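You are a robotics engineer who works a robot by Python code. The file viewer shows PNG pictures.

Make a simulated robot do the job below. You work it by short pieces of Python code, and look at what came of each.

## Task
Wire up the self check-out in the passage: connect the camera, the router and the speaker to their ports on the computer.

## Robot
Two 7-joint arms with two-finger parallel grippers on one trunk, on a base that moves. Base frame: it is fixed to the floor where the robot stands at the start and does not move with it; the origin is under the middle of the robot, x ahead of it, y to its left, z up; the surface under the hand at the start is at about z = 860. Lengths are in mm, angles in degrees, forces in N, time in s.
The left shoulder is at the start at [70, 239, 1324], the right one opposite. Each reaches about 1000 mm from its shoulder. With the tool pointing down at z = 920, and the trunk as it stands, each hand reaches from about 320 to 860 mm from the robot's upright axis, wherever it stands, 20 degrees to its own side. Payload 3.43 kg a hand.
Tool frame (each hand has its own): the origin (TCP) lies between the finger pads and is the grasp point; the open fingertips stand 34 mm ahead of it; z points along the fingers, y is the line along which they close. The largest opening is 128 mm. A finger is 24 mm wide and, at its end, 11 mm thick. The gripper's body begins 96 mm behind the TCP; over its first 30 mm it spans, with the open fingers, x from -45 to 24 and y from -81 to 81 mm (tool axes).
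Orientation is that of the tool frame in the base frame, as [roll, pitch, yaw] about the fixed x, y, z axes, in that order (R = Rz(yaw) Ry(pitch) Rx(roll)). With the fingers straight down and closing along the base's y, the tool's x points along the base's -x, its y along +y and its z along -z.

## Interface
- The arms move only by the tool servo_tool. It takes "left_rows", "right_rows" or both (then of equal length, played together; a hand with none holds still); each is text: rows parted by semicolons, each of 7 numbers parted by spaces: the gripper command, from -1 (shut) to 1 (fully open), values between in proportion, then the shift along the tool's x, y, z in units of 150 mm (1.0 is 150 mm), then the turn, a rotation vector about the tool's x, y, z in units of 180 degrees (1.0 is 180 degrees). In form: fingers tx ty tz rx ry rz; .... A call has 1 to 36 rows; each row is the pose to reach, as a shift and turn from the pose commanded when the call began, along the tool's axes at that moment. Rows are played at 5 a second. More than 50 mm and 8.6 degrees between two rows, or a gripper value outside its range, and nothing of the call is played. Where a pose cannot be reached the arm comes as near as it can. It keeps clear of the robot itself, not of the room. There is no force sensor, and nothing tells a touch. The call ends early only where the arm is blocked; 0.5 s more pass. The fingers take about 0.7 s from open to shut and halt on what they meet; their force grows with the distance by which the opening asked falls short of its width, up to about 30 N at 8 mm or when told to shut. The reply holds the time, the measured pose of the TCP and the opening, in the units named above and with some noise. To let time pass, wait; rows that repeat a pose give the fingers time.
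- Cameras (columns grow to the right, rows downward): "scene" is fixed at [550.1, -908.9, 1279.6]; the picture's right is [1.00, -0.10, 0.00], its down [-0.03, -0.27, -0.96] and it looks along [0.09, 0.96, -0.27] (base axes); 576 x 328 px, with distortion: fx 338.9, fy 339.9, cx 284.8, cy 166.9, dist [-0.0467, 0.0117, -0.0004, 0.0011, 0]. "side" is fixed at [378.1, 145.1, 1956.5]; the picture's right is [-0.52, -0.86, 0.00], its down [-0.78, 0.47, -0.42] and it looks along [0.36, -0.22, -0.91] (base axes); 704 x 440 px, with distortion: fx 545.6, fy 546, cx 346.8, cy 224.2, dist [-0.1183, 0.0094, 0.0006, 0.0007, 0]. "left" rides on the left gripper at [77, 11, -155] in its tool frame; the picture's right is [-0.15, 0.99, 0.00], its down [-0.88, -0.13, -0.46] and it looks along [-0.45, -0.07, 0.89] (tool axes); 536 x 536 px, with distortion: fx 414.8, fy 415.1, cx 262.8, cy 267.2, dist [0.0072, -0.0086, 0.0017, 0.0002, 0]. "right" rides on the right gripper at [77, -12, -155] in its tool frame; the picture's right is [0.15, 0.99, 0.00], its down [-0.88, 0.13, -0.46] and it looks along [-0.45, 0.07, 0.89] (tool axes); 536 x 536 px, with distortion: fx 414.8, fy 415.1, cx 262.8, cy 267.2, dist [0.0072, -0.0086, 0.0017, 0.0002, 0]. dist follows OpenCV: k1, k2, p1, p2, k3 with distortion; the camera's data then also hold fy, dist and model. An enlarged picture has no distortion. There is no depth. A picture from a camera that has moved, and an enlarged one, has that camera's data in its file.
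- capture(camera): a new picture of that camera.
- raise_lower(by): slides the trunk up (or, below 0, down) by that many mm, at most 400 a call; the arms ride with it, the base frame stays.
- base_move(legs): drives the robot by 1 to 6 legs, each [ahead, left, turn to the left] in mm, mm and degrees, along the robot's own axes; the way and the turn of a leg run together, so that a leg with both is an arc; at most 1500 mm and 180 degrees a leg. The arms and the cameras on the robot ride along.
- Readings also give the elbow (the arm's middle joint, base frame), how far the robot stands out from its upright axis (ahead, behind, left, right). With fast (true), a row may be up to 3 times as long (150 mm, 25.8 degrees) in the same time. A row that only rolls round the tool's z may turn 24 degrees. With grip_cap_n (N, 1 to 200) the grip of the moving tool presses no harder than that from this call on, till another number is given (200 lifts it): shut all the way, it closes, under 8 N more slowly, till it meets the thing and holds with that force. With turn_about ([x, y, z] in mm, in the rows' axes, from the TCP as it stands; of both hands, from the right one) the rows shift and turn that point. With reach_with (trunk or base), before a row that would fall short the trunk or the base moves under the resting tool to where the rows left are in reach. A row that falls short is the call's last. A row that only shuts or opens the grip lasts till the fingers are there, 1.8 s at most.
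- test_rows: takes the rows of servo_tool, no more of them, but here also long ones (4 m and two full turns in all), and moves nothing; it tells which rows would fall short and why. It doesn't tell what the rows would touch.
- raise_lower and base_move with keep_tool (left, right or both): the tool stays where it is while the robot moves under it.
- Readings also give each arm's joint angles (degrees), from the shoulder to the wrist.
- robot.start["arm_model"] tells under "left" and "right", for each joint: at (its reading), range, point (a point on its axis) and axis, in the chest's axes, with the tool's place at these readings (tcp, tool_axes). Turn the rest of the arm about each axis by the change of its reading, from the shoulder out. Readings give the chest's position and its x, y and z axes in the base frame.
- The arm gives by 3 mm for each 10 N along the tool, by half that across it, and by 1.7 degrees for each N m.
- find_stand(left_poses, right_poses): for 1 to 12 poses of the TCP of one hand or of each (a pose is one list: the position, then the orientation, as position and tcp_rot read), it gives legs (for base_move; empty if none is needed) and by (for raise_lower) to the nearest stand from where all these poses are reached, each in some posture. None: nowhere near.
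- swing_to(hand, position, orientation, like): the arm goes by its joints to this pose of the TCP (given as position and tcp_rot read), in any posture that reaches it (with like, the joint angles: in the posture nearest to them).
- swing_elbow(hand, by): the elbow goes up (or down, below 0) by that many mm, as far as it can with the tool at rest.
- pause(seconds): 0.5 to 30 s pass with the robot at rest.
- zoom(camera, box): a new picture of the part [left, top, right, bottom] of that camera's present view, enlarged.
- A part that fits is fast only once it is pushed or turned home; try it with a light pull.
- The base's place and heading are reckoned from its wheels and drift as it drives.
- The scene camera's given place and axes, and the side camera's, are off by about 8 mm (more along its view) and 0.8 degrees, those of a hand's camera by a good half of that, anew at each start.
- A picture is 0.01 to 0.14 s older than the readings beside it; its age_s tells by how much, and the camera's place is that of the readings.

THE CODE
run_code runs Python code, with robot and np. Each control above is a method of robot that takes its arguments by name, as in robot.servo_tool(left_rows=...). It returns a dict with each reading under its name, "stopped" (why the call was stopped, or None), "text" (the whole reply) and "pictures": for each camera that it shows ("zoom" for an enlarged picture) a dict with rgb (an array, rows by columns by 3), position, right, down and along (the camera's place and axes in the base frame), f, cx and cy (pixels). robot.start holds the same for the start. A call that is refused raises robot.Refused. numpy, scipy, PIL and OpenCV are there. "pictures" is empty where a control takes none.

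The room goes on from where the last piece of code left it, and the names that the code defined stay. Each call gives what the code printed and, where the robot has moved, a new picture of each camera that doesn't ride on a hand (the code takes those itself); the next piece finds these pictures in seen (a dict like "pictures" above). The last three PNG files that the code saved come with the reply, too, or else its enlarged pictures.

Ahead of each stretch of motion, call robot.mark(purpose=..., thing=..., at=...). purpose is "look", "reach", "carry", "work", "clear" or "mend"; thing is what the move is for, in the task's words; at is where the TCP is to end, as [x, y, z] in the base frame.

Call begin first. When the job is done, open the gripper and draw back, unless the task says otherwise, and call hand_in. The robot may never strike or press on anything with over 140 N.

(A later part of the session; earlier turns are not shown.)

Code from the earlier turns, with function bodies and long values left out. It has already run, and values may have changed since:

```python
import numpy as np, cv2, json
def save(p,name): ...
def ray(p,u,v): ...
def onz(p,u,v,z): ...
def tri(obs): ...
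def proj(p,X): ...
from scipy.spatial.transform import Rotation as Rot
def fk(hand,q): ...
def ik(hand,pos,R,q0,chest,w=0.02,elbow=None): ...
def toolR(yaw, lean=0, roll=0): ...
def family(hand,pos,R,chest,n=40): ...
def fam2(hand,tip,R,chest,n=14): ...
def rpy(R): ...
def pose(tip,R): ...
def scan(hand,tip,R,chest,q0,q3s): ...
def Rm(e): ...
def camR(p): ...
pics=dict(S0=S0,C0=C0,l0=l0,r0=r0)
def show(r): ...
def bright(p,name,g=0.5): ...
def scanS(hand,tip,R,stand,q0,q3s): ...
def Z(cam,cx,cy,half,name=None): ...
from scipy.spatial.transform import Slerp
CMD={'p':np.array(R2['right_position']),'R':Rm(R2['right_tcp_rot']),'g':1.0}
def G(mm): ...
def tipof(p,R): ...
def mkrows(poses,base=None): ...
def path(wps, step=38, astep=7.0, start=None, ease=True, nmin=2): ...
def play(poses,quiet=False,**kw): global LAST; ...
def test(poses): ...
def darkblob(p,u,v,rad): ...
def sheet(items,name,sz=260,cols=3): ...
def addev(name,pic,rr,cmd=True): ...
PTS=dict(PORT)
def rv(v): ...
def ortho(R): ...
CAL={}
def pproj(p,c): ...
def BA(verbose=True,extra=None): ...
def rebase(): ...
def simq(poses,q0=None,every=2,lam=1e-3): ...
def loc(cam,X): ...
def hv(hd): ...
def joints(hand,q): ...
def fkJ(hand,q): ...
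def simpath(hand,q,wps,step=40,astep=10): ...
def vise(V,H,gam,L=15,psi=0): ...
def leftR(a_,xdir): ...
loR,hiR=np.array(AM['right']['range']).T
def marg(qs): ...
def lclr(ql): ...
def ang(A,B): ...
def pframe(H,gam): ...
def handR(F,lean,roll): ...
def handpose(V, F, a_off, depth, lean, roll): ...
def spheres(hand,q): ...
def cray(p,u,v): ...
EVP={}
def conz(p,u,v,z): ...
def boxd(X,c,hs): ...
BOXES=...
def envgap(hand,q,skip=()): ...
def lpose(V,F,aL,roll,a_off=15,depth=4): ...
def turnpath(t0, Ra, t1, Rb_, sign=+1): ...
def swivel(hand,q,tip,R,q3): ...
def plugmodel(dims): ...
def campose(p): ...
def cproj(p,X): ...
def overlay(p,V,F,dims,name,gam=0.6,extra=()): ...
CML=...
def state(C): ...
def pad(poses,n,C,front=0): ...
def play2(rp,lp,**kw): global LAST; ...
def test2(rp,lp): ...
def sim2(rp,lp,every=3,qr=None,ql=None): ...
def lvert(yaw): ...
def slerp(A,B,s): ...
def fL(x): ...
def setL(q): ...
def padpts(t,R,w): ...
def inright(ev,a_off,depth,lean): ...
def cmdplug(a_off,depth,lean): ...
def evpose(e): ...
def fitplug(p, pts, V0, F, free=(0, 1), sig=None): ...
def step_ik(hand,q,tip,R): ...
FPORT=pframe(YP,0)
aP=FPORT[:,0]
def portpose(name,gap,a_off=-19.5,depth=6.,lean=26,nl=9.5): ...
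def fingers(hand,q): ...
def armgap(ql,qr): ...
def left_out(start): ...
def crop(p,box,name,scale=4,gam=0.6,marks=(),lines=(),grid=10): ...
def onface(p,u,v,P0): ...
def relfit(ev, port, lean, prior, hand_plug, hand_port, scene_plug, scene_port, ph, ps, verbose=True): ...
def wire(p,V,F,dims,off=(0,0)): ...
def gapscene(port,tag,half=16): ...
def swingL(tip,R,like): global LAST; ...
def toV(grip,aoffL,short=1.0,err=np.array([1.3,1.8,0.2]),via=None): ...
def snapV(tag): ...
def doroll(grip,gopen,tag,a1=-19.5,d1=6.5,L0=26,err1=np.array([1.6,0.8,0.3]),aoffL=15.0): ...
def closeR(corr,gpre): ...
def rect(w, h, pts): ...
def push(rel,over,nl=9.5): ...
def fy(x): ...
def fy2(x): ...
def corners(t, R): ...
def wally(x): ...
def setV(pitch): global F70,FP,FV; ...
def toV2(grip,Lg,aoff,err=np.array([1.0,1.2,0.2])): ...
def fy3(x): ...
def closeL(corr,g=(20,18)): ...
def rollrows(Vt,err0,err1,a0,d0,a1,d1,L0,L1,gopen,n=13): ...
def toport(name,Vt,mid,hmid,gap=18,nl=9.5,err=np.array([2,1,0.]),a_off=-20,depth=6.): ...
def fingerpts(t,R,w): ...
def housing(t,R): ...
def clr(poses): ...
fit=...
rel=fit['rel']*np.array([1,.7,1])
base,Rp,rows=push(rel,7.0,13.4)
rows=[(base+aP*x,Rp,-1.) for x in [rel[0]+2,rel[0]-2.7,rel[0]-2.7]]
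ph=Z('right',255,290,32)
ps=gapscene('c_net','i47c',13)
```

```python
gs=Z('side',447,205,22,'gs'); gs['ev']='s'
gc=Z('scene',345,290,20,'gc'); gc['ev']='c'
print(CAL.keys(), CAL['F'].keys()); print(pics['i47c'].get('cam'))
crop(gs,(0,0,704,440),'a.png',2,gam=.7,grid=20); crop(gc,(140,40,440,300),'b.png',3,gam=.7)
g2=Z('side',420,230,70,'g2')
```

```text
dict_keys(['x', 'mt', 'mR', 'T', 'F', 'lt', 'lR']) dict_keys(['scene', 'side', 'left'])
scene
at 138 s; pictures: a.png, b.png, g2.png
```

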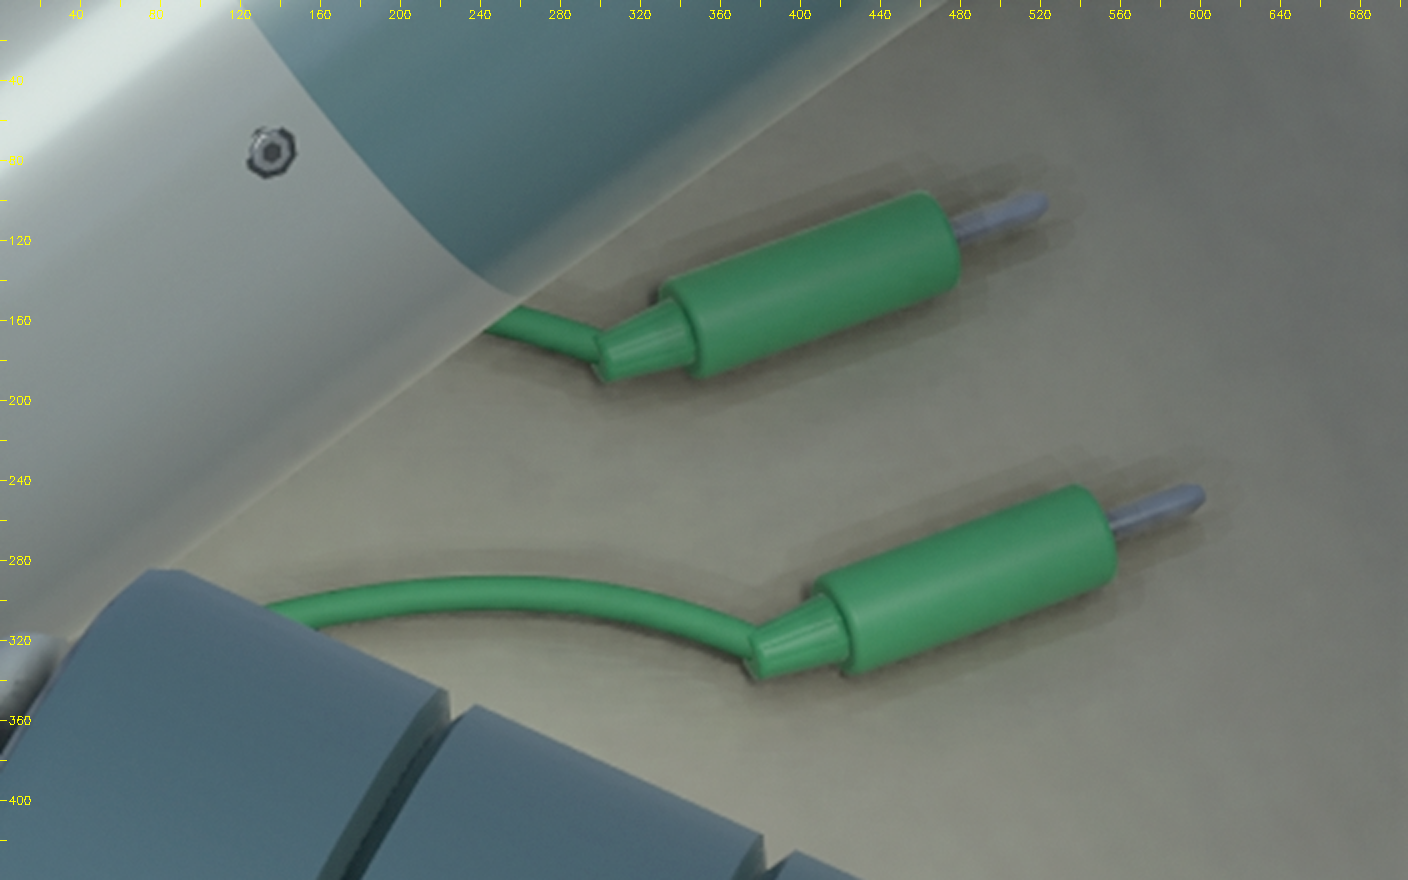

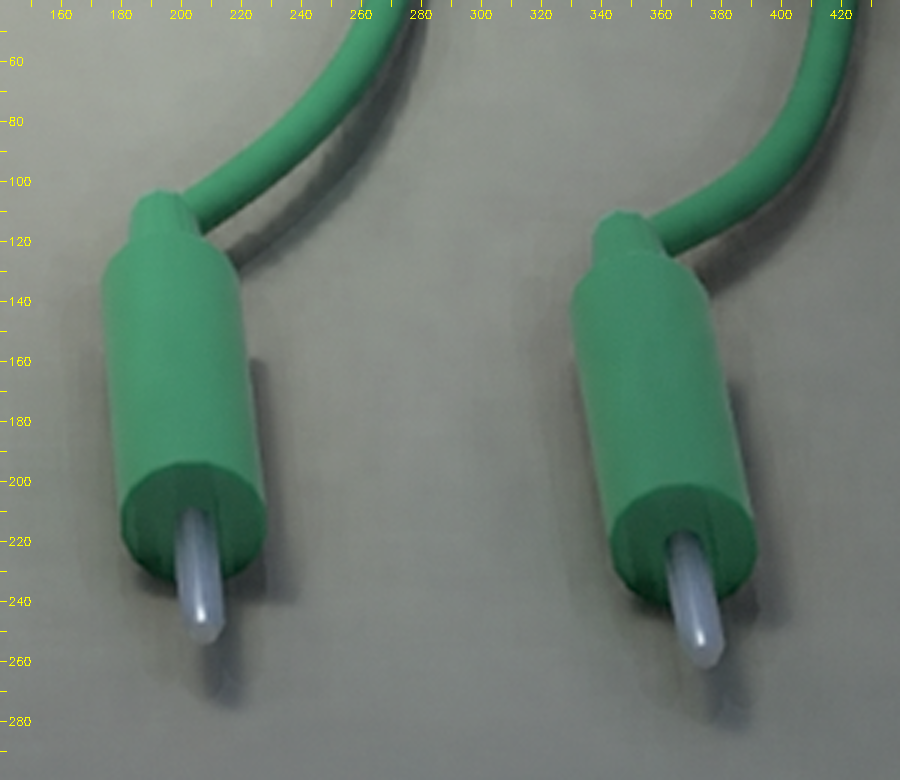

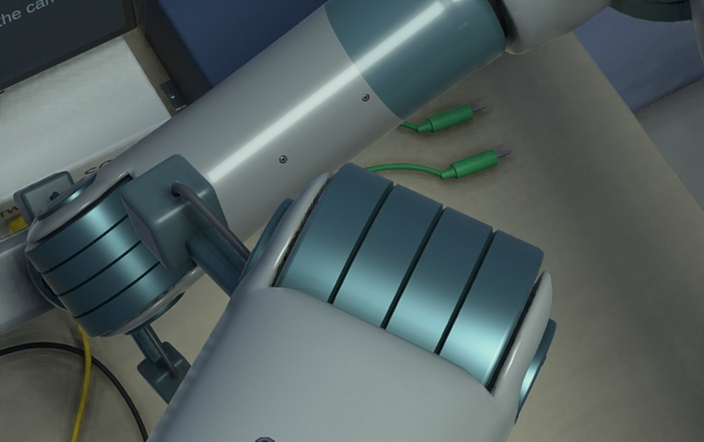

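```python
def tri2(a,b):
    A=np.zeros((3,3)); bb=np.zeros(3)
    for o,d in (a,b):
        d=d/np.linalg.norm(d); M=np.eye(3)-np.outer(d,d); A+=M; bb+=M@o
    X=np.linalg.solve(A,bb); return X,[np.linalg.norm(np.cross(X-o,d/np.linalg.norm(d))) for o,d in (a,b)]
# A = nearer the robot (x~695), B = nearer the speaker
for nm,s_,c_ in [('A tip',(600,247),(208.3,249.5)),('A face',(547,265.5),(204.3,213.8)),('A rear',(419,313.5),(196.5,138)),('A tail',(380,326),(193.5,112)),
                 ('B tip',(521.5,102.5),(375,257.5)),('B face',(469,119.5),(367.8,221.3)),('B rear',(342,164),(353.3,144)),('B tail',(303,178.5),(347,118.5))]:
    X,e=tri2(cray(gs,*s_),cray(gc,*c_)); print(nm,X,np.round(e,2),' side on z865.3',conz(gs,*s_,865.3),' scene',conz(gc,*c_,865.3))
# diameters
for p_,a_,b_,X in [(gc,(180,214),(228.5,214),(696,-350,865)),(gc,(198,214),(211.5,214),(696,-350,865))]:
    o,_=campose(p_); print(np.linalg.norm(np.array(a_)-b_)/p_['f']*np.linalg.norm(np.array(X)-o))
g1=pics['g1']; g1['ev']='c'
pts=[(246,210),(262,203),(276,186),(280,160),(273,130),(262,107),(245,82),(232,58),(233,37),(252,27),(280,28),(305,42),(322,65),(337,100),(344,135),(346,170),(341,198),(320,214)]
GL=np.array([conz(g1,u,v,861) for u,v in pts]); print(GL.round(0)); print('len',np.linalg.norm(np.diff(GL,axis=0),axis=1).sum())
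print(PTS)
print(BOXES)
```

```text
A tip [ 699.03 -366.87  865.22] [0.07 0.07]  side on z865.3 [ 698.94 -366.83  865.3 ]  scene [ 699.08 -366.95  865.3 ]
A face [ 701.26 -353.86  865.47] [0.01 0.01]  side on z865.3 [ 701.32 -353.94  865.3 ]  scene [ 701.3  -353.65  865.3 ]
A rear [ 706.65 -322.77  864.69] [0.09 0.09]  side on z865.3 [ 706.37 -322.49  865.3 ]  scene [ 706.51 -323.58  865.3 ]
A tail [ 708.21 -313.12  865.65] [0.02 0.02]  side on z865.3 [ 708.33 -313.27  865.3 ]  scene [ 708.32 -312.64  865.3 ]
B tip [ 738.01 -373.5   865.1 ] [0.26 0.26]  side on z865.3 [ 737.68 -373.34  865.3 ]  scene [ 738.2  -373.66  865.3 ]
B face [ 740.31 -360.54  865.47] [0.08 0.08]  side on z865.3 [ 740.28 -360.61  865.3 ]  scene [ 740.47 -360.29  865.3 ]
B rear [ 745.96 -329.55  865.06] [0.02 0.02]  side on z865.3 [ 745.86 -329.44  865.3 ]  scene [ 745.86 -329.88  865.3 ]
B tail [ 747.24 -319.65  865.63] [0.04 0.04]  side on z865.3 [ 747.39 -319.8   865.3 ]  scene [ 747.35 -319.2   865.3 ]
12.932445101265884
3.599752760146174
[[ 711. -306.  861.]
 [ 722. -300.  861.]
 [ 735. -284.  861.]
 [ 745. -257.  861.]
 [ 749. -222.  861.]
 [ 749. -193.  861.]
 [ 745. -158.  861.]
 [ 744. -122.  861.]
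 [ 752.  -89.  861.]
 [ 771.  -74.  861.]
 [ 792.  -78.  861.]
 [ 805. -103.  861.]
 [ 807. -139.  861.]
 [ 803. -188.  861.]
 [ 794. -232.  861.]
 [ 783. -272.  861.]
 [ 770. -300.  861.]
 [ 753. -314.  861.]]
len 529.4005787964538
{'camera': array([828.72, 175.78, 903.26]), 'c_cam': array([820.02,  48.33, 904.51]), 'c_net': array([816.49, -30.37, 903.8 ]), 'c_snd': array([ 812.97, -110.34,  904.27]), 'router': array([ 805.13, -240.77,  904.38]), 'speaker': array([ 798.51, -381.15,  904.56]), 'K1top': array([ 520.25, -163.93,  877.29]), 'K1tip': array([ 512.6 , -140.12,  874.49]), 'K2top': array([ 558.41, -151.65,  876.96]), 'K2tip': array([ 551.16, -128.07,  874.  ])}
{'head': ([748, 180, 1362], [50, 40, 22]), 'harm': ([850, 173, 1364], [80, 14, 14]), 'pole': ([922, 170, 1150], [14, 14, 230]), 'screen': ([905, -40, 1030], [35, 130, 88]), 'speaker': ([848, -384, 942], [50, 50, 84]), 'comp': ([873, -33, 901], [55, 120, 43]), 'cambase': ([892, 172.5, 901], [61, 48.7, 43]), 'router': ([856, -244, 901], [50, 55, 43]), 'ant': ([895, -246, 1000], [8, 50, 70]), 'table': ([690, -55, 840], [290, 405, 19]), 'wardrobe': ([-100, -900, 1000], [400, 290, 1000])}
at 138 s; pictures: none, as the robot has not moved
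```

```python
VA=np.array([701.3,-353.9,865.3]); VB=np.array([740.3,-360.5,865.3]); FA=pframe(-99.8,0); FB=pframe(-100.2,0)
for Lg in (14,16,18,20,23,26):
    dep=6.6-1.0-(12*np.sin(np.radians(Lg))-0.6)
    out=[]
    for V_,F_ in ((VA,FA),(VB,FB)):
        t_,R_=handpose(V_,F_,-19,dep,Lg,0); out.append(clr([(t_,R_,G(26))])[0]); 
    for nm in ('c_snd','speaker'):
        t_,R_=handpose(PTS[nm],FPORT,-19,dep,Lg,0); Pn=housing(t_,R_); out.append((nm,{k:round(boxd(Pn,*BOXES[k]).min()) for k in ('comp','speaker','screen','ant')}))
    print(Lg,round(dep,1),out)
```

```text
14 3.3 [(27, 'speaker'), (-11, 'speaker'), ('c_snd', {'comp': 93, 'speaker': 155, 'screen': 58, 'ant': 105}), ('speaker', {'comp': 189, 'speaker': 14, 'screen': 167, 'ant': 107})]
16 2.9 [(27, 'speaker'), (-12, 'speaker'), ('c_snd', {'comp': 94, 'speaker': 156, 'screen': 63, 'ant': 109}), ('speaker', {'comp': 189, 'speaker': 17, 'screen': 169, 'ant': 112})]
18 2.5 [(27, 'speaker'), (-8, 'speaker'), ('c_snd', {'comp': 96, 'speaker': 157, 'screen': 68, 'ant': 113}), ('speaker', {'comp': 190, 'speaker': 20, 'screen': 171, 'ant': 116})]
20 2.1 [(26, 'speaker'), (-3, 'speaker'), ('c_snd', {'comp': 97, 'speaker': 158, 'screen': 73, 'ant': 118}), ('speaker', {'comp': 191, 'speaker': 24, 'screen': 174, 'ant': 121})]
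23 1.5 [(27, 'speaker'), (4, 'speaker'), ('c_snd', {'comp': 100, 'speaker': 160, 'screen': 80, 'ant': 124}), ('speaker', {'comp': 192, 'speaker': 31, 'screen': 177, 'ant': 128})]
26 0.9 [(29, 'speaker'), (10, 'speaker'), ('c_snd', {'comp': 102, 'speaker': 162, 'screen': 87, 'ant': 130}), ('speaker', {'comp': 193, 'speaker': 37, 'screen': 181, 'ant': 134})]
at 138 s; pictures: none, as the robot has not moved
```

```python
for Hh in (-100,-92,-88,-84):
    print(Hh,[(Lg,clr([(*handpose(VB-19*FB[:,0],pframe(Hh,0),0,2,Lg,0),G(28))])[0][0]) for Lg in (16,18,20,22,24)])
LA=18; dA=2.5
st=state(CMD); R0_=st[1]
out0=st[0]-36*R0_[:,2]-8*aP
tA,RA=handpose(VA,FA,-19,dA,LA,0)
hovA=tA+np.array([0,0,26.])
mid=(np.array([722,-190,965.]),Slerp([0,1],Rot.from_matrix([R0_,RA]))(0.55).as_matrix(),G(27))
rp=[(st[0],R0_,G(30))]+path([(out0,R0_,G(30)),mid,(hovA+np.array([3,18,18.]),RA,G(26)),(hovA,RA,G(26))],start=(st[0],R0_,G(30)))
print(len(rp)); print(clr(rp)); print(np.array([p_[0] for p_ in rp]).round())
qr,ql=sim2(rp,pad([],len(rp),CML),every=2)
tS,RS=portpose('c_snd',16,-19,dA,LA,14)
rp2=path([(tA+np.array([0,4,35.]),RA,-1.),(np.array([712,-240,945.]),Slerp([0,1],Rot.from_matrix([RA,RS]))(0.45).as_matrix(),-1.),(tS-22*aP+np.array([0,-12,14.]),RS,-1.),(tS,RS,-1.)],start=(tA,RA,-1.))
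print(len(rp2),clr(rp2)); sim2(rp2,pad([],len(rp2),CML),every=2,qr=qr)
print(loR,hiR)
```

```text
-100 [(16, -12), (18, -7), (20, -3), (22, 2), (24, 6)]
-92 [(16, -3), (18, 2), (20, 6), (22, 11), (24, 16)]
-88 [(16, 1), (18, 6), (20, 11), (22, 15), (24, 20)]
-84 [(16, 5), (18, 10), (20, 15), (22, 19), (24, 24)]
18
[(17, 'comp'), (32, 'comp'), (44, 'comp'), (50, 'comp'), (55, 'comp'), (58, 'comp'), (60, 'comp'), (62, 'comp'), (63, 'comp'), (65, 'router'), (65, 'router'), (65, 'router'), (64, 'router'), (64, 'router'), (65, 'router'), (46, 'speaker'), (28, 'speaker'), (27, 'speaker')]
[[ 790.  -30.  901.]
 [ 775.  -29.  921.]
 [ 762.  -30.  937.]
 [ 753.  -39.  944.]
 [ 745.  -56.  951.]
 [ 739.  -78.  956.]
 [ 734. -105.  960.]
 [ 730. -133.  963.]
 [ 726. -160.  964.]
 [ 723. -184.  965.]
 [ 720. -205.  964.]
 [ 717. -224.  960.]
 [ 716. -244.  952.]
 [ 714. -263.  942.]
 [ 712. -283.  929.]
 [ 709. -305.  915.]
 [ 706. -324.  901.]
 [ 705. -335.  889.]]
0 R [  76   35  -99  103 -131   81  -78] (89, 'comp') L [ 146    4 -116  113  -37   61   76] (31, 'wall') gap 147 dq 1.0 1.0 err 0.0 0.1
2 R [  79   35  -98  110 -129   87  -73] (125, 'screen') L [ 146    4 -116  113  -37   61   76] (31, 'wall') gap 105 dq 4.0 0.0 err 0.0 0.1
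4 R [  78   35  -95  112 -125   94  -60] (126, 'screen') L [ 146    4 -116  113  -37   61   76] (31, 'wall') gap 91 dq 6.0 0.0 err 0.0 0.1
6 R [  78   40  -93  115 -122   99  -49] (118, 'screen') L [ 146    4 -116  113  -37   61   76] (31, 'wall') gap 96 dq 5.0 0.0 err 0.0 0.1
8 R [  77   45  -90  117 -118  102  -39] (106, 'screen') L [ 146    4 -116  113  -37   61   76] (31, 'wall') gap 118 dq 5.0 0.0 err 0.0 0.1
10 R [  75   50  -88  117 -115  103  -30] (93, 'screen') L [ 146    4 -116  113  -37   61   76] (31, 'wall') gap 147 dq 4.0 0.0 err 0.0 0.1
12 R [  73   54  -87  115 -112  103  -22] (86, 'screen') L [ 146    4 -116  113  -37   61   76] (31, 'wall') gap 184 dq 4.0 0.0 err 0.0 0.1
14 R [  70   58  -86  112 -110  100  -15] (72, 'speaker') L [ 146    4 -116  113  -37   61   76] (31, 'wall') gap 230 dq 4.0 0.0 err 0.0 0.1
16 R [  66   62  -85  109 -109   96  -10] (23, 'speaker') L [ 146    4 -116  113  -37   61   76] (31, 'wall') gap 247 dq 2.0 0.0 err 0.0 0.1
17 R [  65   63  -86  108 -110   94  -11] (17, 'speaker') L [ 146    4 -116  113  -37   61   76] (31, 'wall') gap 249 dq 2.0 0.0 err 0.0 0.1
min [np.float64(90.82797674987319), (17, 'speaker'), (31, 'wall')]
17 [(27, 'speaker'), (31, 'speaker'), (47, 'speaker'), (68, 'speaker'), (81, 'router'), (79, 'router'), (78, 'router'), (77, 'router'), (76, 'router'), (75, 'router'), (74, 'router'), (74, 'router'), (70, 'comp'), (67, 'comp'), (62, 'comp'), (51, 'comp'), (38, 'comp')]
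0 R [  65   62  -86  108 -110   94  -11] (18, 'speaker') L [ 146    4 -116  113  -37   61   76] (31, 'wall') gap 248 dq 0.0 1.0 err 0.0 0.1
2 R [  68   62  -86  113 -111   97  -17] (44, 'speaker') L [ 146    4 -116  113  -37   61   76] (31, 'wall') gap 247 dq 4.0 0.0 err 0.0 0.1
4 R [  71   60  -86  116 -112   99  -26] (84, 'speaker') L [ 146    4 -116  113  -37   61   76] (31, 'wall') gap 220 dq 4.0 0.0 err 0.0 0.1
6 R [  72   57  -87  118 -115   99  -35] (98, 'screen') L [ 146    4 -116  113  -37   61   76] (31, 'wall') gap 188 dq 5.0 0.0 err 0.0 0.1
8 R [  73   55  -89  120 -117   97  -45] (103, 'screen') L [ 146    4 -116  113  -37   61   76] (31, 'wall') gap 166 dq 5.0 0.0 err 0.0 0.1
10 R [  74   52  -90  120 -120   94  -55] (114, 'screen') L [ 146    4 -116  113  -37   61   76] (31, 'wall') gap 151 dq 5.0 0.0 err 0.0 0.1
12 R [  74   50  -92  119 -123   90  -67] (122, 'screen') L [ 146    4 -116  113  -37   61   76] (31, 'wall') gap 144 dq 6.0 0.0 err 0.0 0.1
14 R [  74   48  -94  116 -124   84  -80] (123, 'comp') L [ 146    4 -116  113  -37   61   76] (31, 'wall') gap 149 dq 7.0 0.0 err 0.0 0.1
16 R [  74   46  -94  110 -125   80  -86] (95, 'comp') L [ 146    4 -116  113  -37   61   76] (31, 'wall') gap 170 dq 3.0 0.0 err 0.3 0.1
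min [np.float64(144.17158421646752), (18, 'speaker'), (31, 'wall')]
[ -66.  -23. -147.    2. -164. -115. -172.] [170. 147. 147. 144. 164. 115. 172.]
at 138 s; pictures: none, as the robot has not moved
```

```python
S=spheres('right',qr); d=boxd(S[:,:3],*BOXES['speaker'])-S[:,3]
for s_,d_ in zip(S,d):
    if d_<90: print(s_.round(),round(d_))
test(rp)
```

```text
[ 716. -269. 1097.   52.] 75
[ 714. -282. 1054.   42.] 62
[ 710. -302. 1030.   34.] 61
[ 754. -310. 1030.   34.] 17
18 every row is in reach
at 138 s; pictures: scene, side
```

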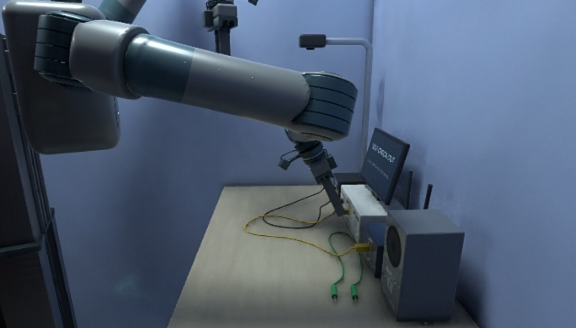

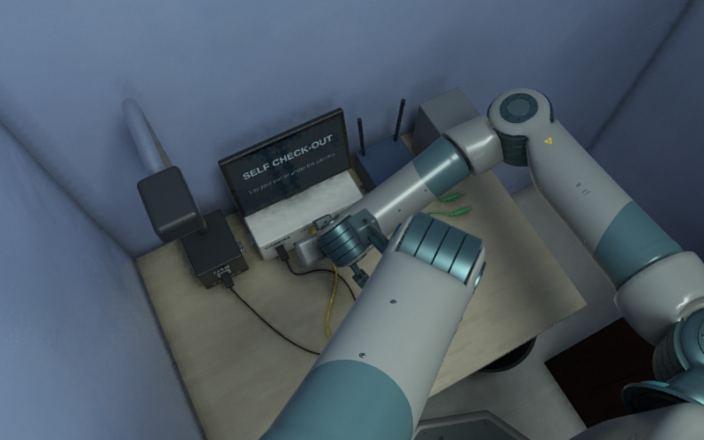

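```python
st=state(CMD); R0_=st[1]
s_open=(st[0]+1.5*aP,R0_,G(28))
out0=s_open[0]-36*R0_[:,2]-8*aP
robot.mark(purpose="clear",thing="yellow plug in the computer's NETWORK port",at=[float(v) for v in out0-34*R0_[:,2]])
r=play([(st[0],R0_,G(28))]+path([(out0,R0_,G(28))],start=(st[0],R0_,G(28))))
if not r['stopped']:
    robot.mark(purpose="reach",thing="green audio plug for the computer",at=[float(v) for v in tA-34*RA[:,2]])
    hovA=tA+np.array([0,0,22.])
    rp=path([mid,(hovA+np.array([3,18,20.]),RA,G(26)),(hovA,RA,G(26))])
    r=play(rp)
    ph=Z('right',255,290,70); ph['ev']='i48'; addev('i48',ph,LAST); evpose('i48'); pics['i48d']=ph
    ps=Z('scene',*loc('scene',tA+np.array([0,0,12])),22); ps['ev']='c'; pics['i48c']=ps
    def jack(p,V,F,name,box=None,scale=2,extra=()):
        segs=[]
        for x0,x1,rad,col in [(-32,0,6.45,(255,0,0)),(0,14,1.75,(0,255,255))]:
            for x in (x0,x1):
                ring=[cproj(p,V+F@np.array([x,rad*np.cos(a),rad*np.sin(a)])) for a in np.linspace(0,2*np.pi,25)]
                segs+=[(ring[i],ring[i+1],col) for i in range(24)]
        H_,W_=p['rgb'].shape[:2]
        crop(p,box or (0,0,W_,H_),name,scale,gam=.7,lines=segs,marks=[cproj(p,X) for X in extra],grid=10 if scale>=3 else 20)
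    t_,R_=EVP['i48']; tp=tipof(t_,R_); print('tip',tp,'wanted',hovA)
    jack(ph,VA,FA,'a.png'); jack(ps,VA,FA,'b.png',extra=[tp+R_@np.array([x,y,0]) for x in (-12,12) for y in (-13,13)])
```

```text
t 139.2 rows 4 stopped None tip [768.44 -27.25 932.17] err [ 0.99  1.64 -0.96] [ 0.08 -0.1   0.09] w 27.8
   q [78.5, 35.1, -98.3, 109.9, -130.1, 85.5, -74.9] elbow [660.7, -352.4, 1243.9] chest [96.5, -84.6, 1323.8]
t 143.0 rows 16 stopped None tip [ 707.78 -332.15  885.83] err [3.18 2.92 1.06] [ 0.16 -0.22 -0.34] w 26.0
   q [65.1, 62.5, -86.0, 108.5, -110.5, 94.0, -10.3] elbow [571.0, -544.5, 1234.0] chest [97.0, -86.3, 1325.3]
tip [ 707.36 -332.92  885.36] wanted [ 704.53 -335.18  884.8 ]
at 143 s; pictures: scene, side, a.png, b.png
```

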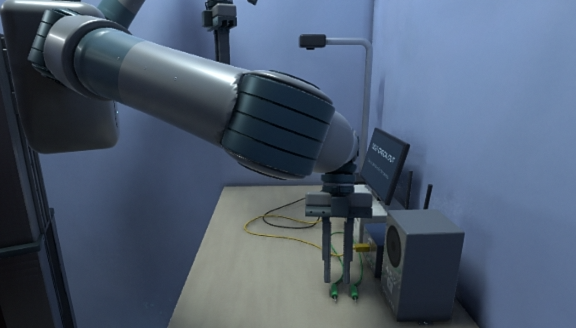

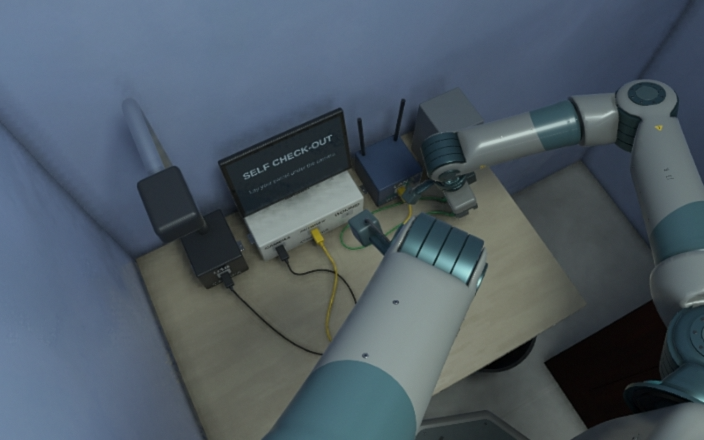

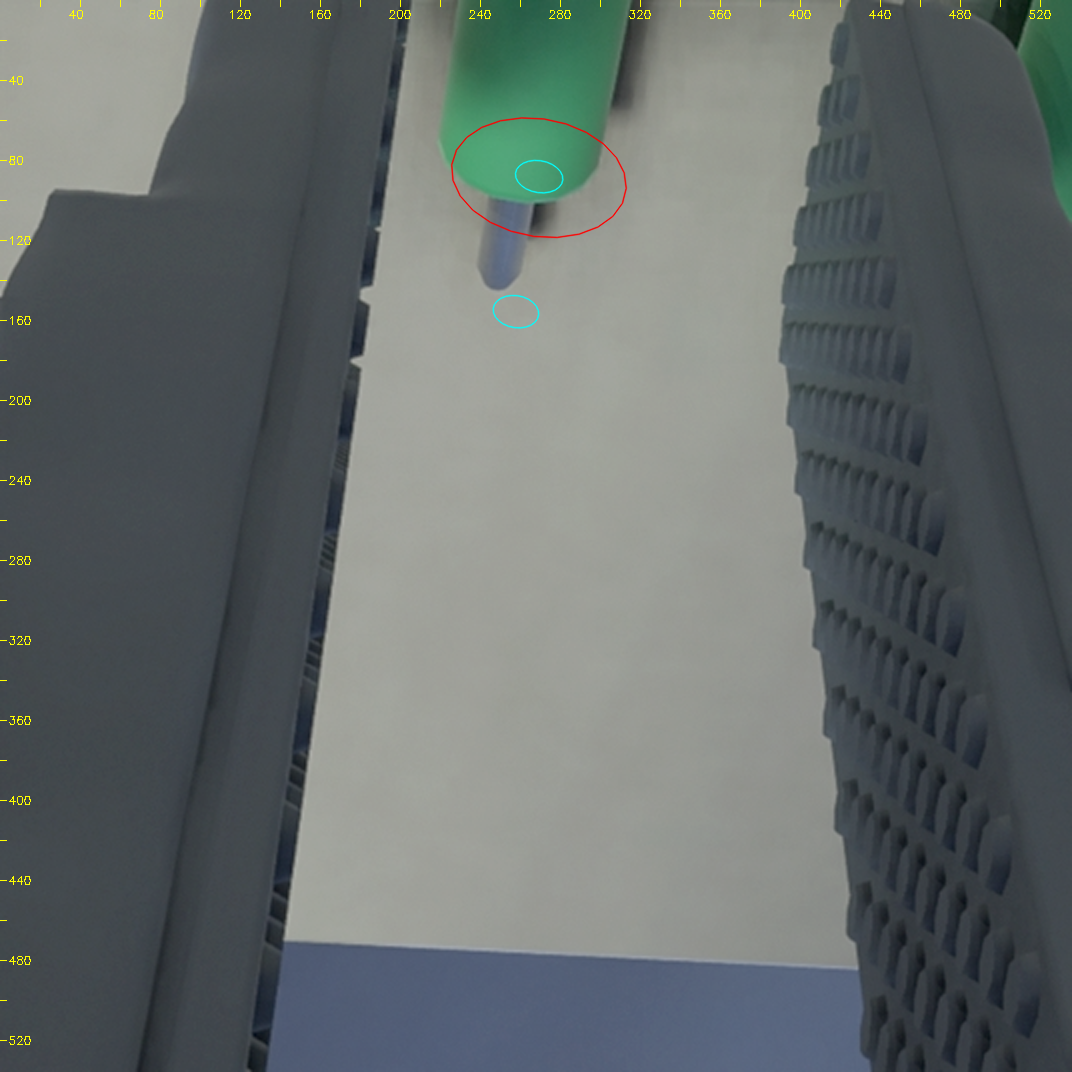

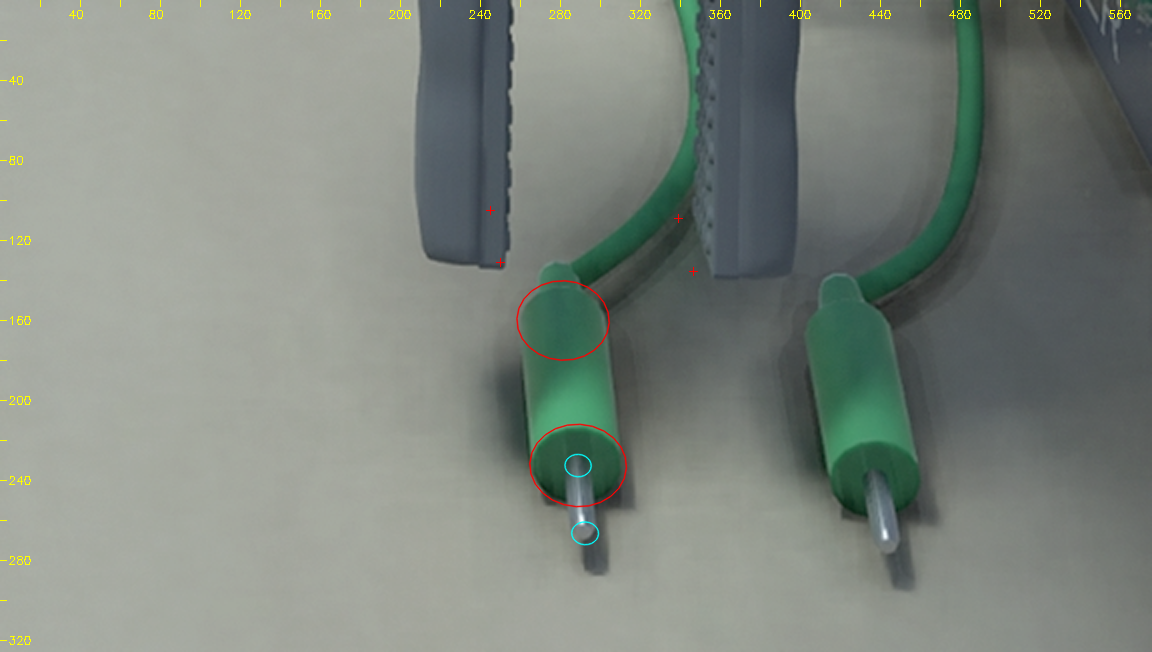

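```python
st=state(CMD); corr=np.array([-4.2,0.6,-22.8])
tg=st[0]+corr
robot.mark(purpose="reach",thing="green audio plug for the computer",at=[float(v) for v in tg-34*RA[:,2]])
r=play([(st[0]+corr*np.array([a,a,b]),RA,G(g_)) for a,b,g_ in [(.6,.25,26),(1,.65,26),(1,.92,26),(1,1,26)]])
ph=Z('right',255,270,50); ph['ev']='i49'; addev('i49',ph,LAST); evpose('i49'); pics['i49d']=ph
ps=Z('scene',*loc('scene',tA+np.array([0,0,4])),15); ps['ev']='c'; pics['i49c']=ps
t_,R_=EVP['i49']; tp=tipof(t_,R_); print('tip',tp,'wanted',tA)
mk=[tA+RA@np.array([x,y,0]) for x in (-12,12) for y in (-13,13)]; print([cproj(ps,X) for X in mk])
jack(ph,VA,FA,'a.png'); jack(ps,VA,FA,'b.png',extra=mk)
```

```text
t 144.1 rows 4 stopped None tip [ 700.78 -334.45  863.43] err [0.38 0.02 1.46] [ 0.16 -0.22 -0.34] w 26.0
   q [62.9, 61.9, -86.7, 107.9, -112.2, 92.0, -9.6] elbow [570.3, -542.5, 1222.0] chest [97.0, -86.3, 1325.3]
tip [ 700.78 -334.48  863.31] wanted [ 704.53 -335.18  862.8 ]
[array([221.91, 197.76]), array([363.06, 204.41]), array([215.04, 156.4 ]), array([351.3 , 162.72])]
at 144 s; pictures: scene, side, a.png, b.png
```

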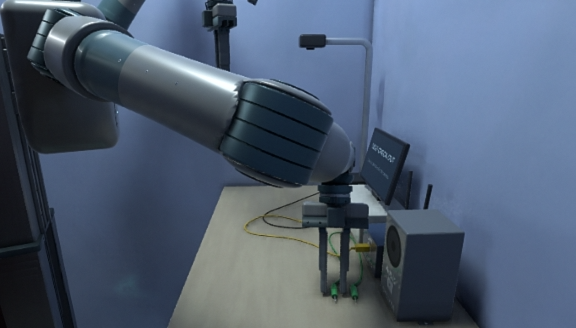

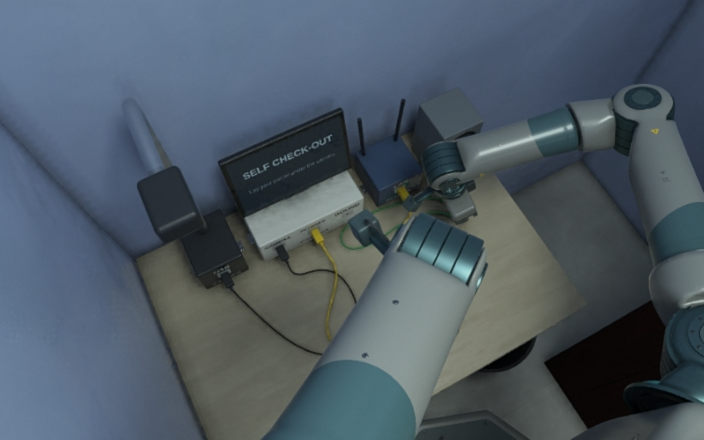

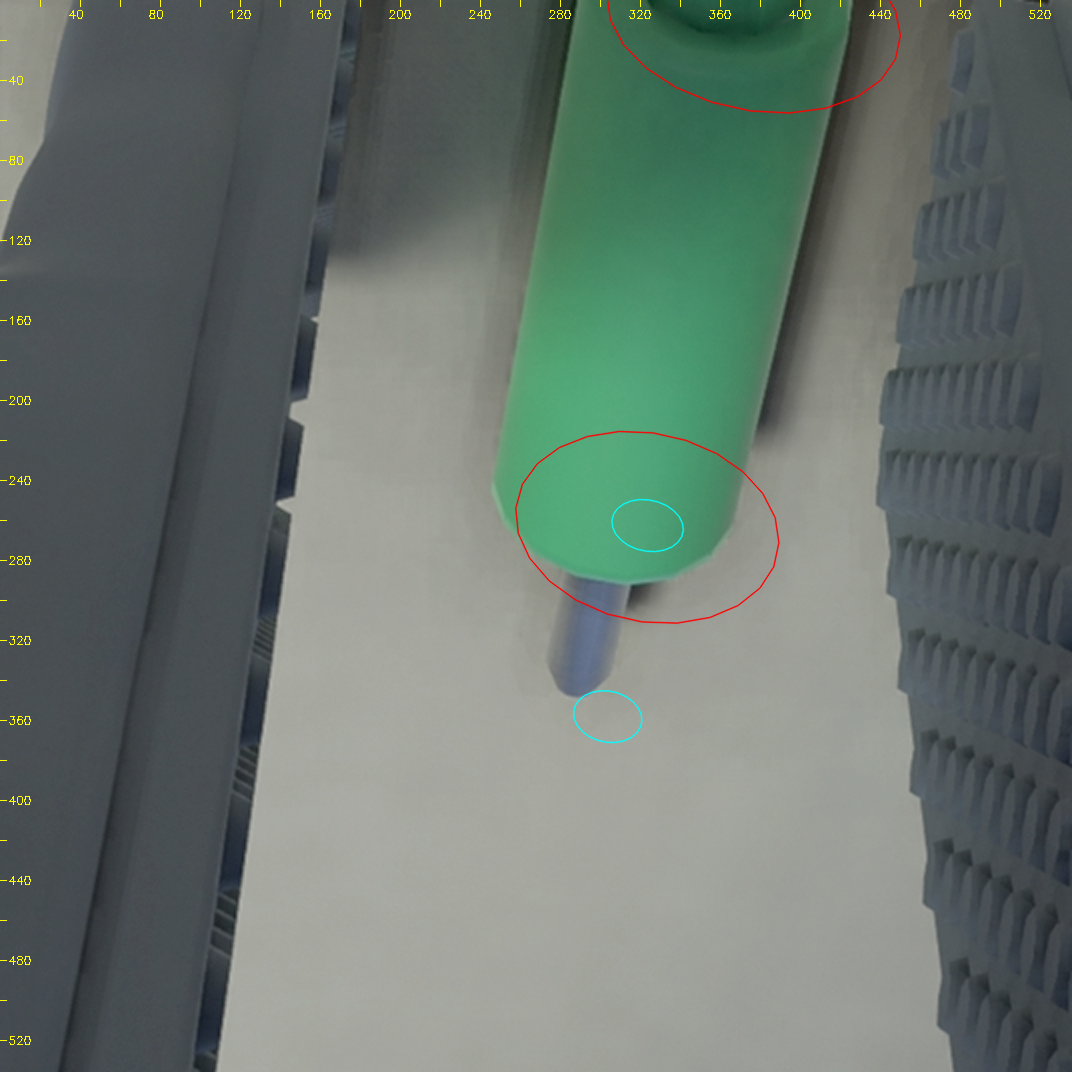

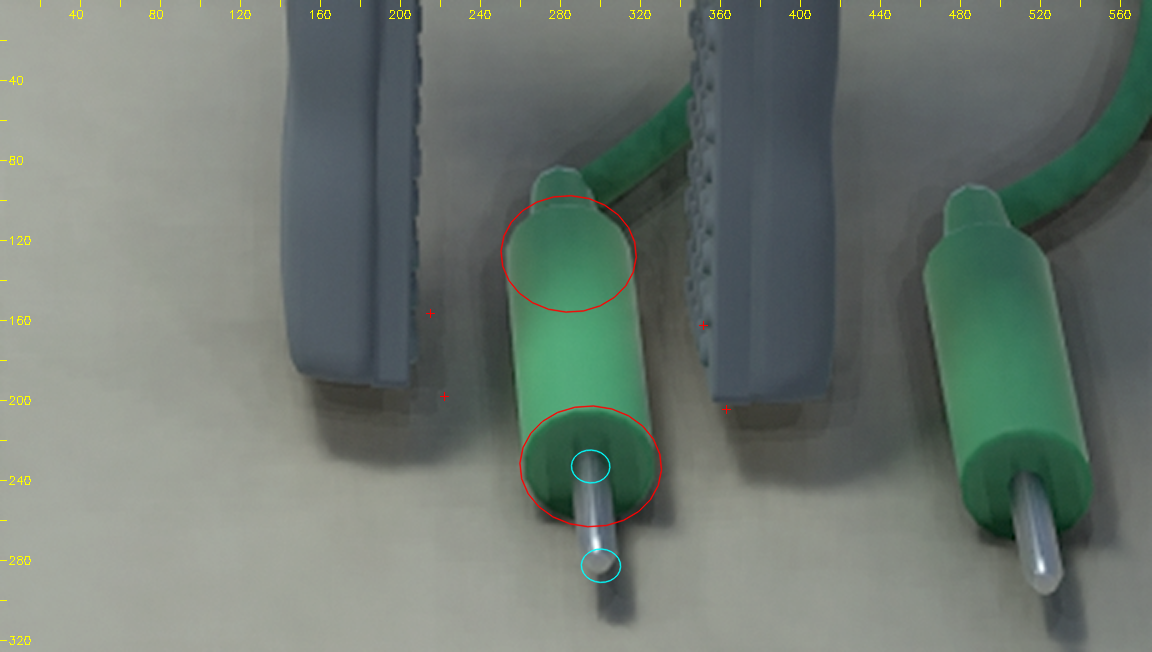

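```python
st=state(CMD); tg=st[0]+np.array([1.8,-.2,-0.8])
robot.mark(purpose="reach",thing="green audio plug for the computer",at=[float(v) for v in tg-34*RA[:,2]])
r=play([(tg,RA,G(22)),(tg,RA,-1.)])
ph=Z('right',255,270,50); ph['ev']='i50'; addev('i50',ph,LAST); evpose('i50'); pics['i50d']=ph
ps=Z('scene',*loc('scene',tA+np.array([0,0,4])),15); ps['ev']='c'; pics['i50c']=ps
t_,R_=EVP['i50']; tp=tipof(t_,R_); print('tip',tp,'wanted',tA)
jack(ph,VA,FA,'a.png'); jack(ps,VA,FA,'b.png')
```

```text
t 144.8 rows 2 stopped None tip [ 700.94 -334.24  863.33] err [-1.22  0.42  2.16] [ 0.18 -0.13 -0.27] w 10.6
   q [62.9, 61.8, -86.6, 107.6, -112.0, 91.9, -10.0] elbow [570.8, -542.7, 1220.4] chest [95.8, -85.6, 1326.3]
tip [ 700.93 -334.21  863.22] wanted [ 704.53 -335.18  862.8 ]
at 145 s; pictures: scene, side, a.png, b.png
```

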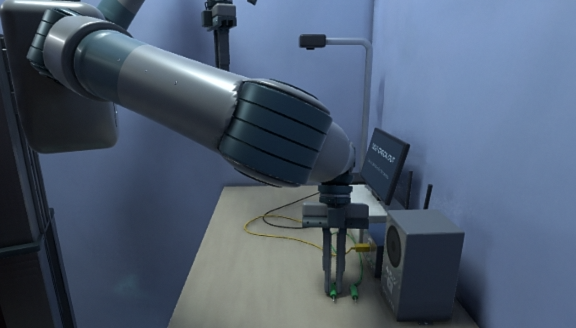

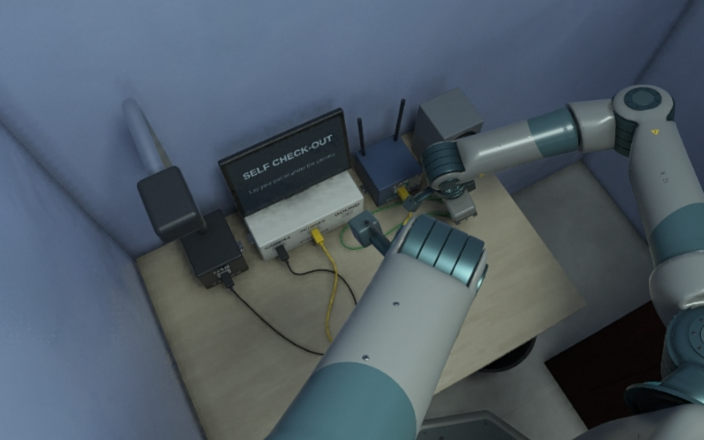

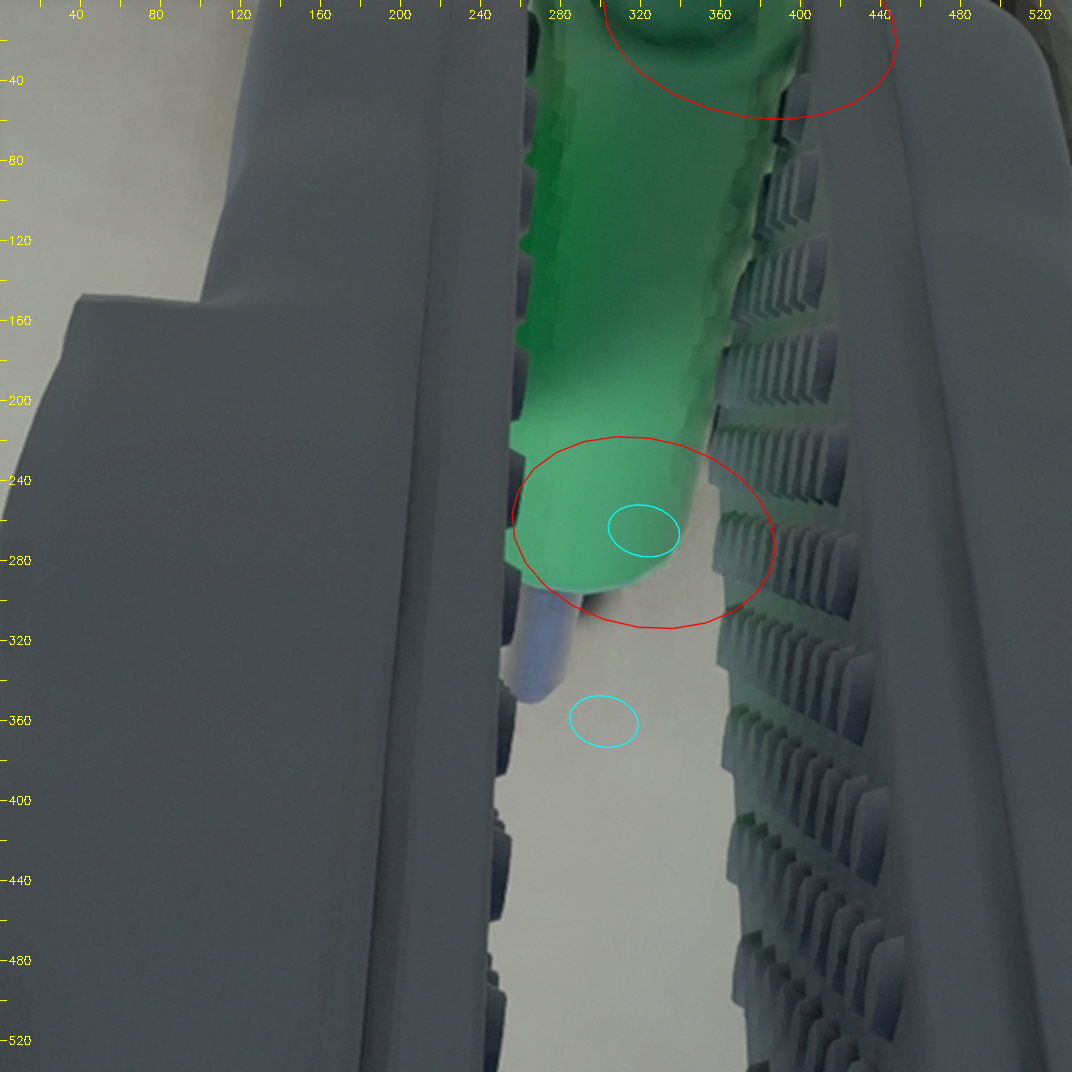

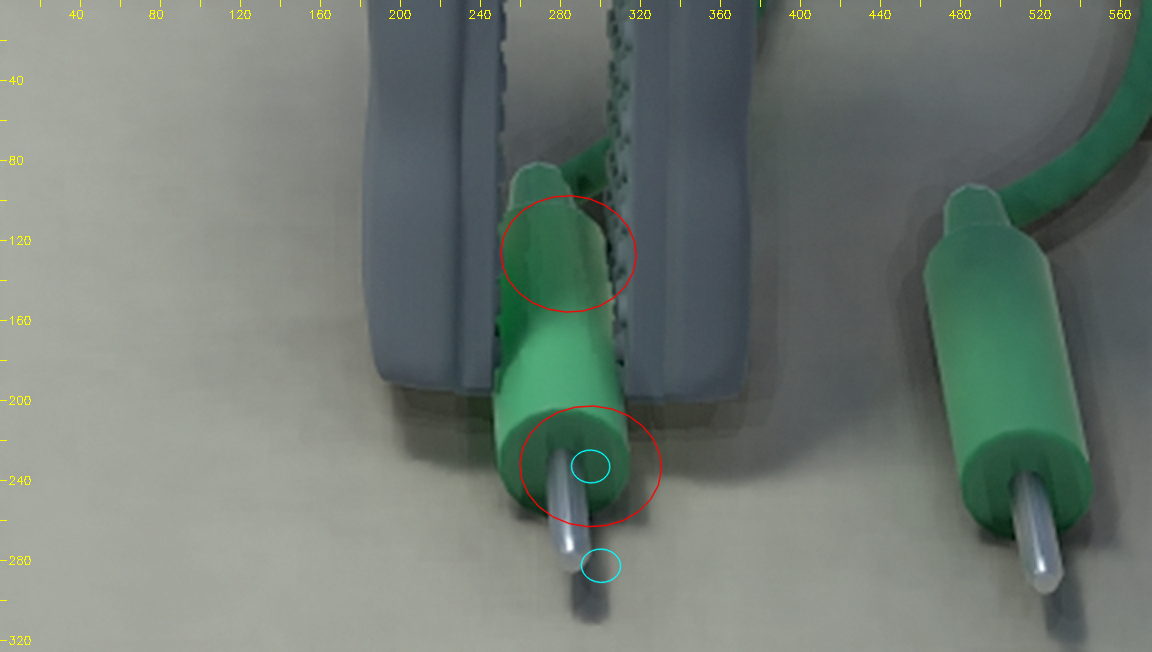

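```python
st=state(CMD)
tS,RS=portpose('c_snd',15,-17.5,1.6,LA,13.5)
rp2=path([(st[0]+np.array([0,5,36.]),RA,-1.),(np.array([710,-240,940.]),Slerp([0,1],Rot.from_matrix([RA,RS]))(0.45).as_matrix(),-1.),(tS-20*aP+np.array([0,-10,12.]),RS,-1.),(tS,RS,-1.)])
print(np.array([p_[0] for p_ in rp2]).round(), clr(rp2))
robot.mark(purpose="carry",thing="green audio plug to the computer's SOUND port",at=[float(v) for v in tS-34*RS[:,2]])
r=play(rp2)
ph=Z('right',255,290,32); ph['ev']='i51'; addev('i51',ph,LAST); evpose('i51'); pics['i51d']=ph
ps=gapscene('c_snd','i51c',15)
crop(ph,(100,60,450,536),'a.png',2,gam=0.7); crop(ps,(120,60,420,260),'b.png',4,gam=.8)
```

```text
[[ 702. -332.  885.]
 [ 702. -326.  904.]
 [ 703. -315.  915.]
 [ 704. -302.  924.]
 [ 705. -286.  932.]
 [ 707. -270.  936.]
 [ 708. -253.  939.]
 [ 710. -237.  940.]
 [ 712. -222.  939.]
 [ 715. -206.  938.]
 [ 718. -189.  936.]
 [ 722. -172.  933.]
 [ 727. -156.  929.]
 [ 733. -140.  924.]
 [ 742. -124.  918.]
 [ 753. -113.  911.]
 [ 767. -108.  903.]] [(29, 'speaker'), (33, 'speaker'), (48, 'speaker'), (68, 'speaker'), (83, 'router'), (82, 'router'), (80, 'router'), (79, 'router'), (78, 'router'), (77, 'router'), (75, 'router'), (74, 'router'), (69, 'comp'), (64, 'comp'), (58, 'comp'), (49, 'comp'), (35, 'comp')]
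t 148.9 rows 17 stopped None tip [ 767.39 -106.13  903.66] err [0.35 1.63 1.  ] [ 0.09 -0.01 -0.02] w 10.6
   q [75.2, 45.5, -95.4, 110.4, -124.0, 79.9, -84.7] elbow [640.5, -426.9, 1238.0] chest [97.5, -85.5, 1321.2]
at 149 s; pictures: scene, side, a.png, b.png
```

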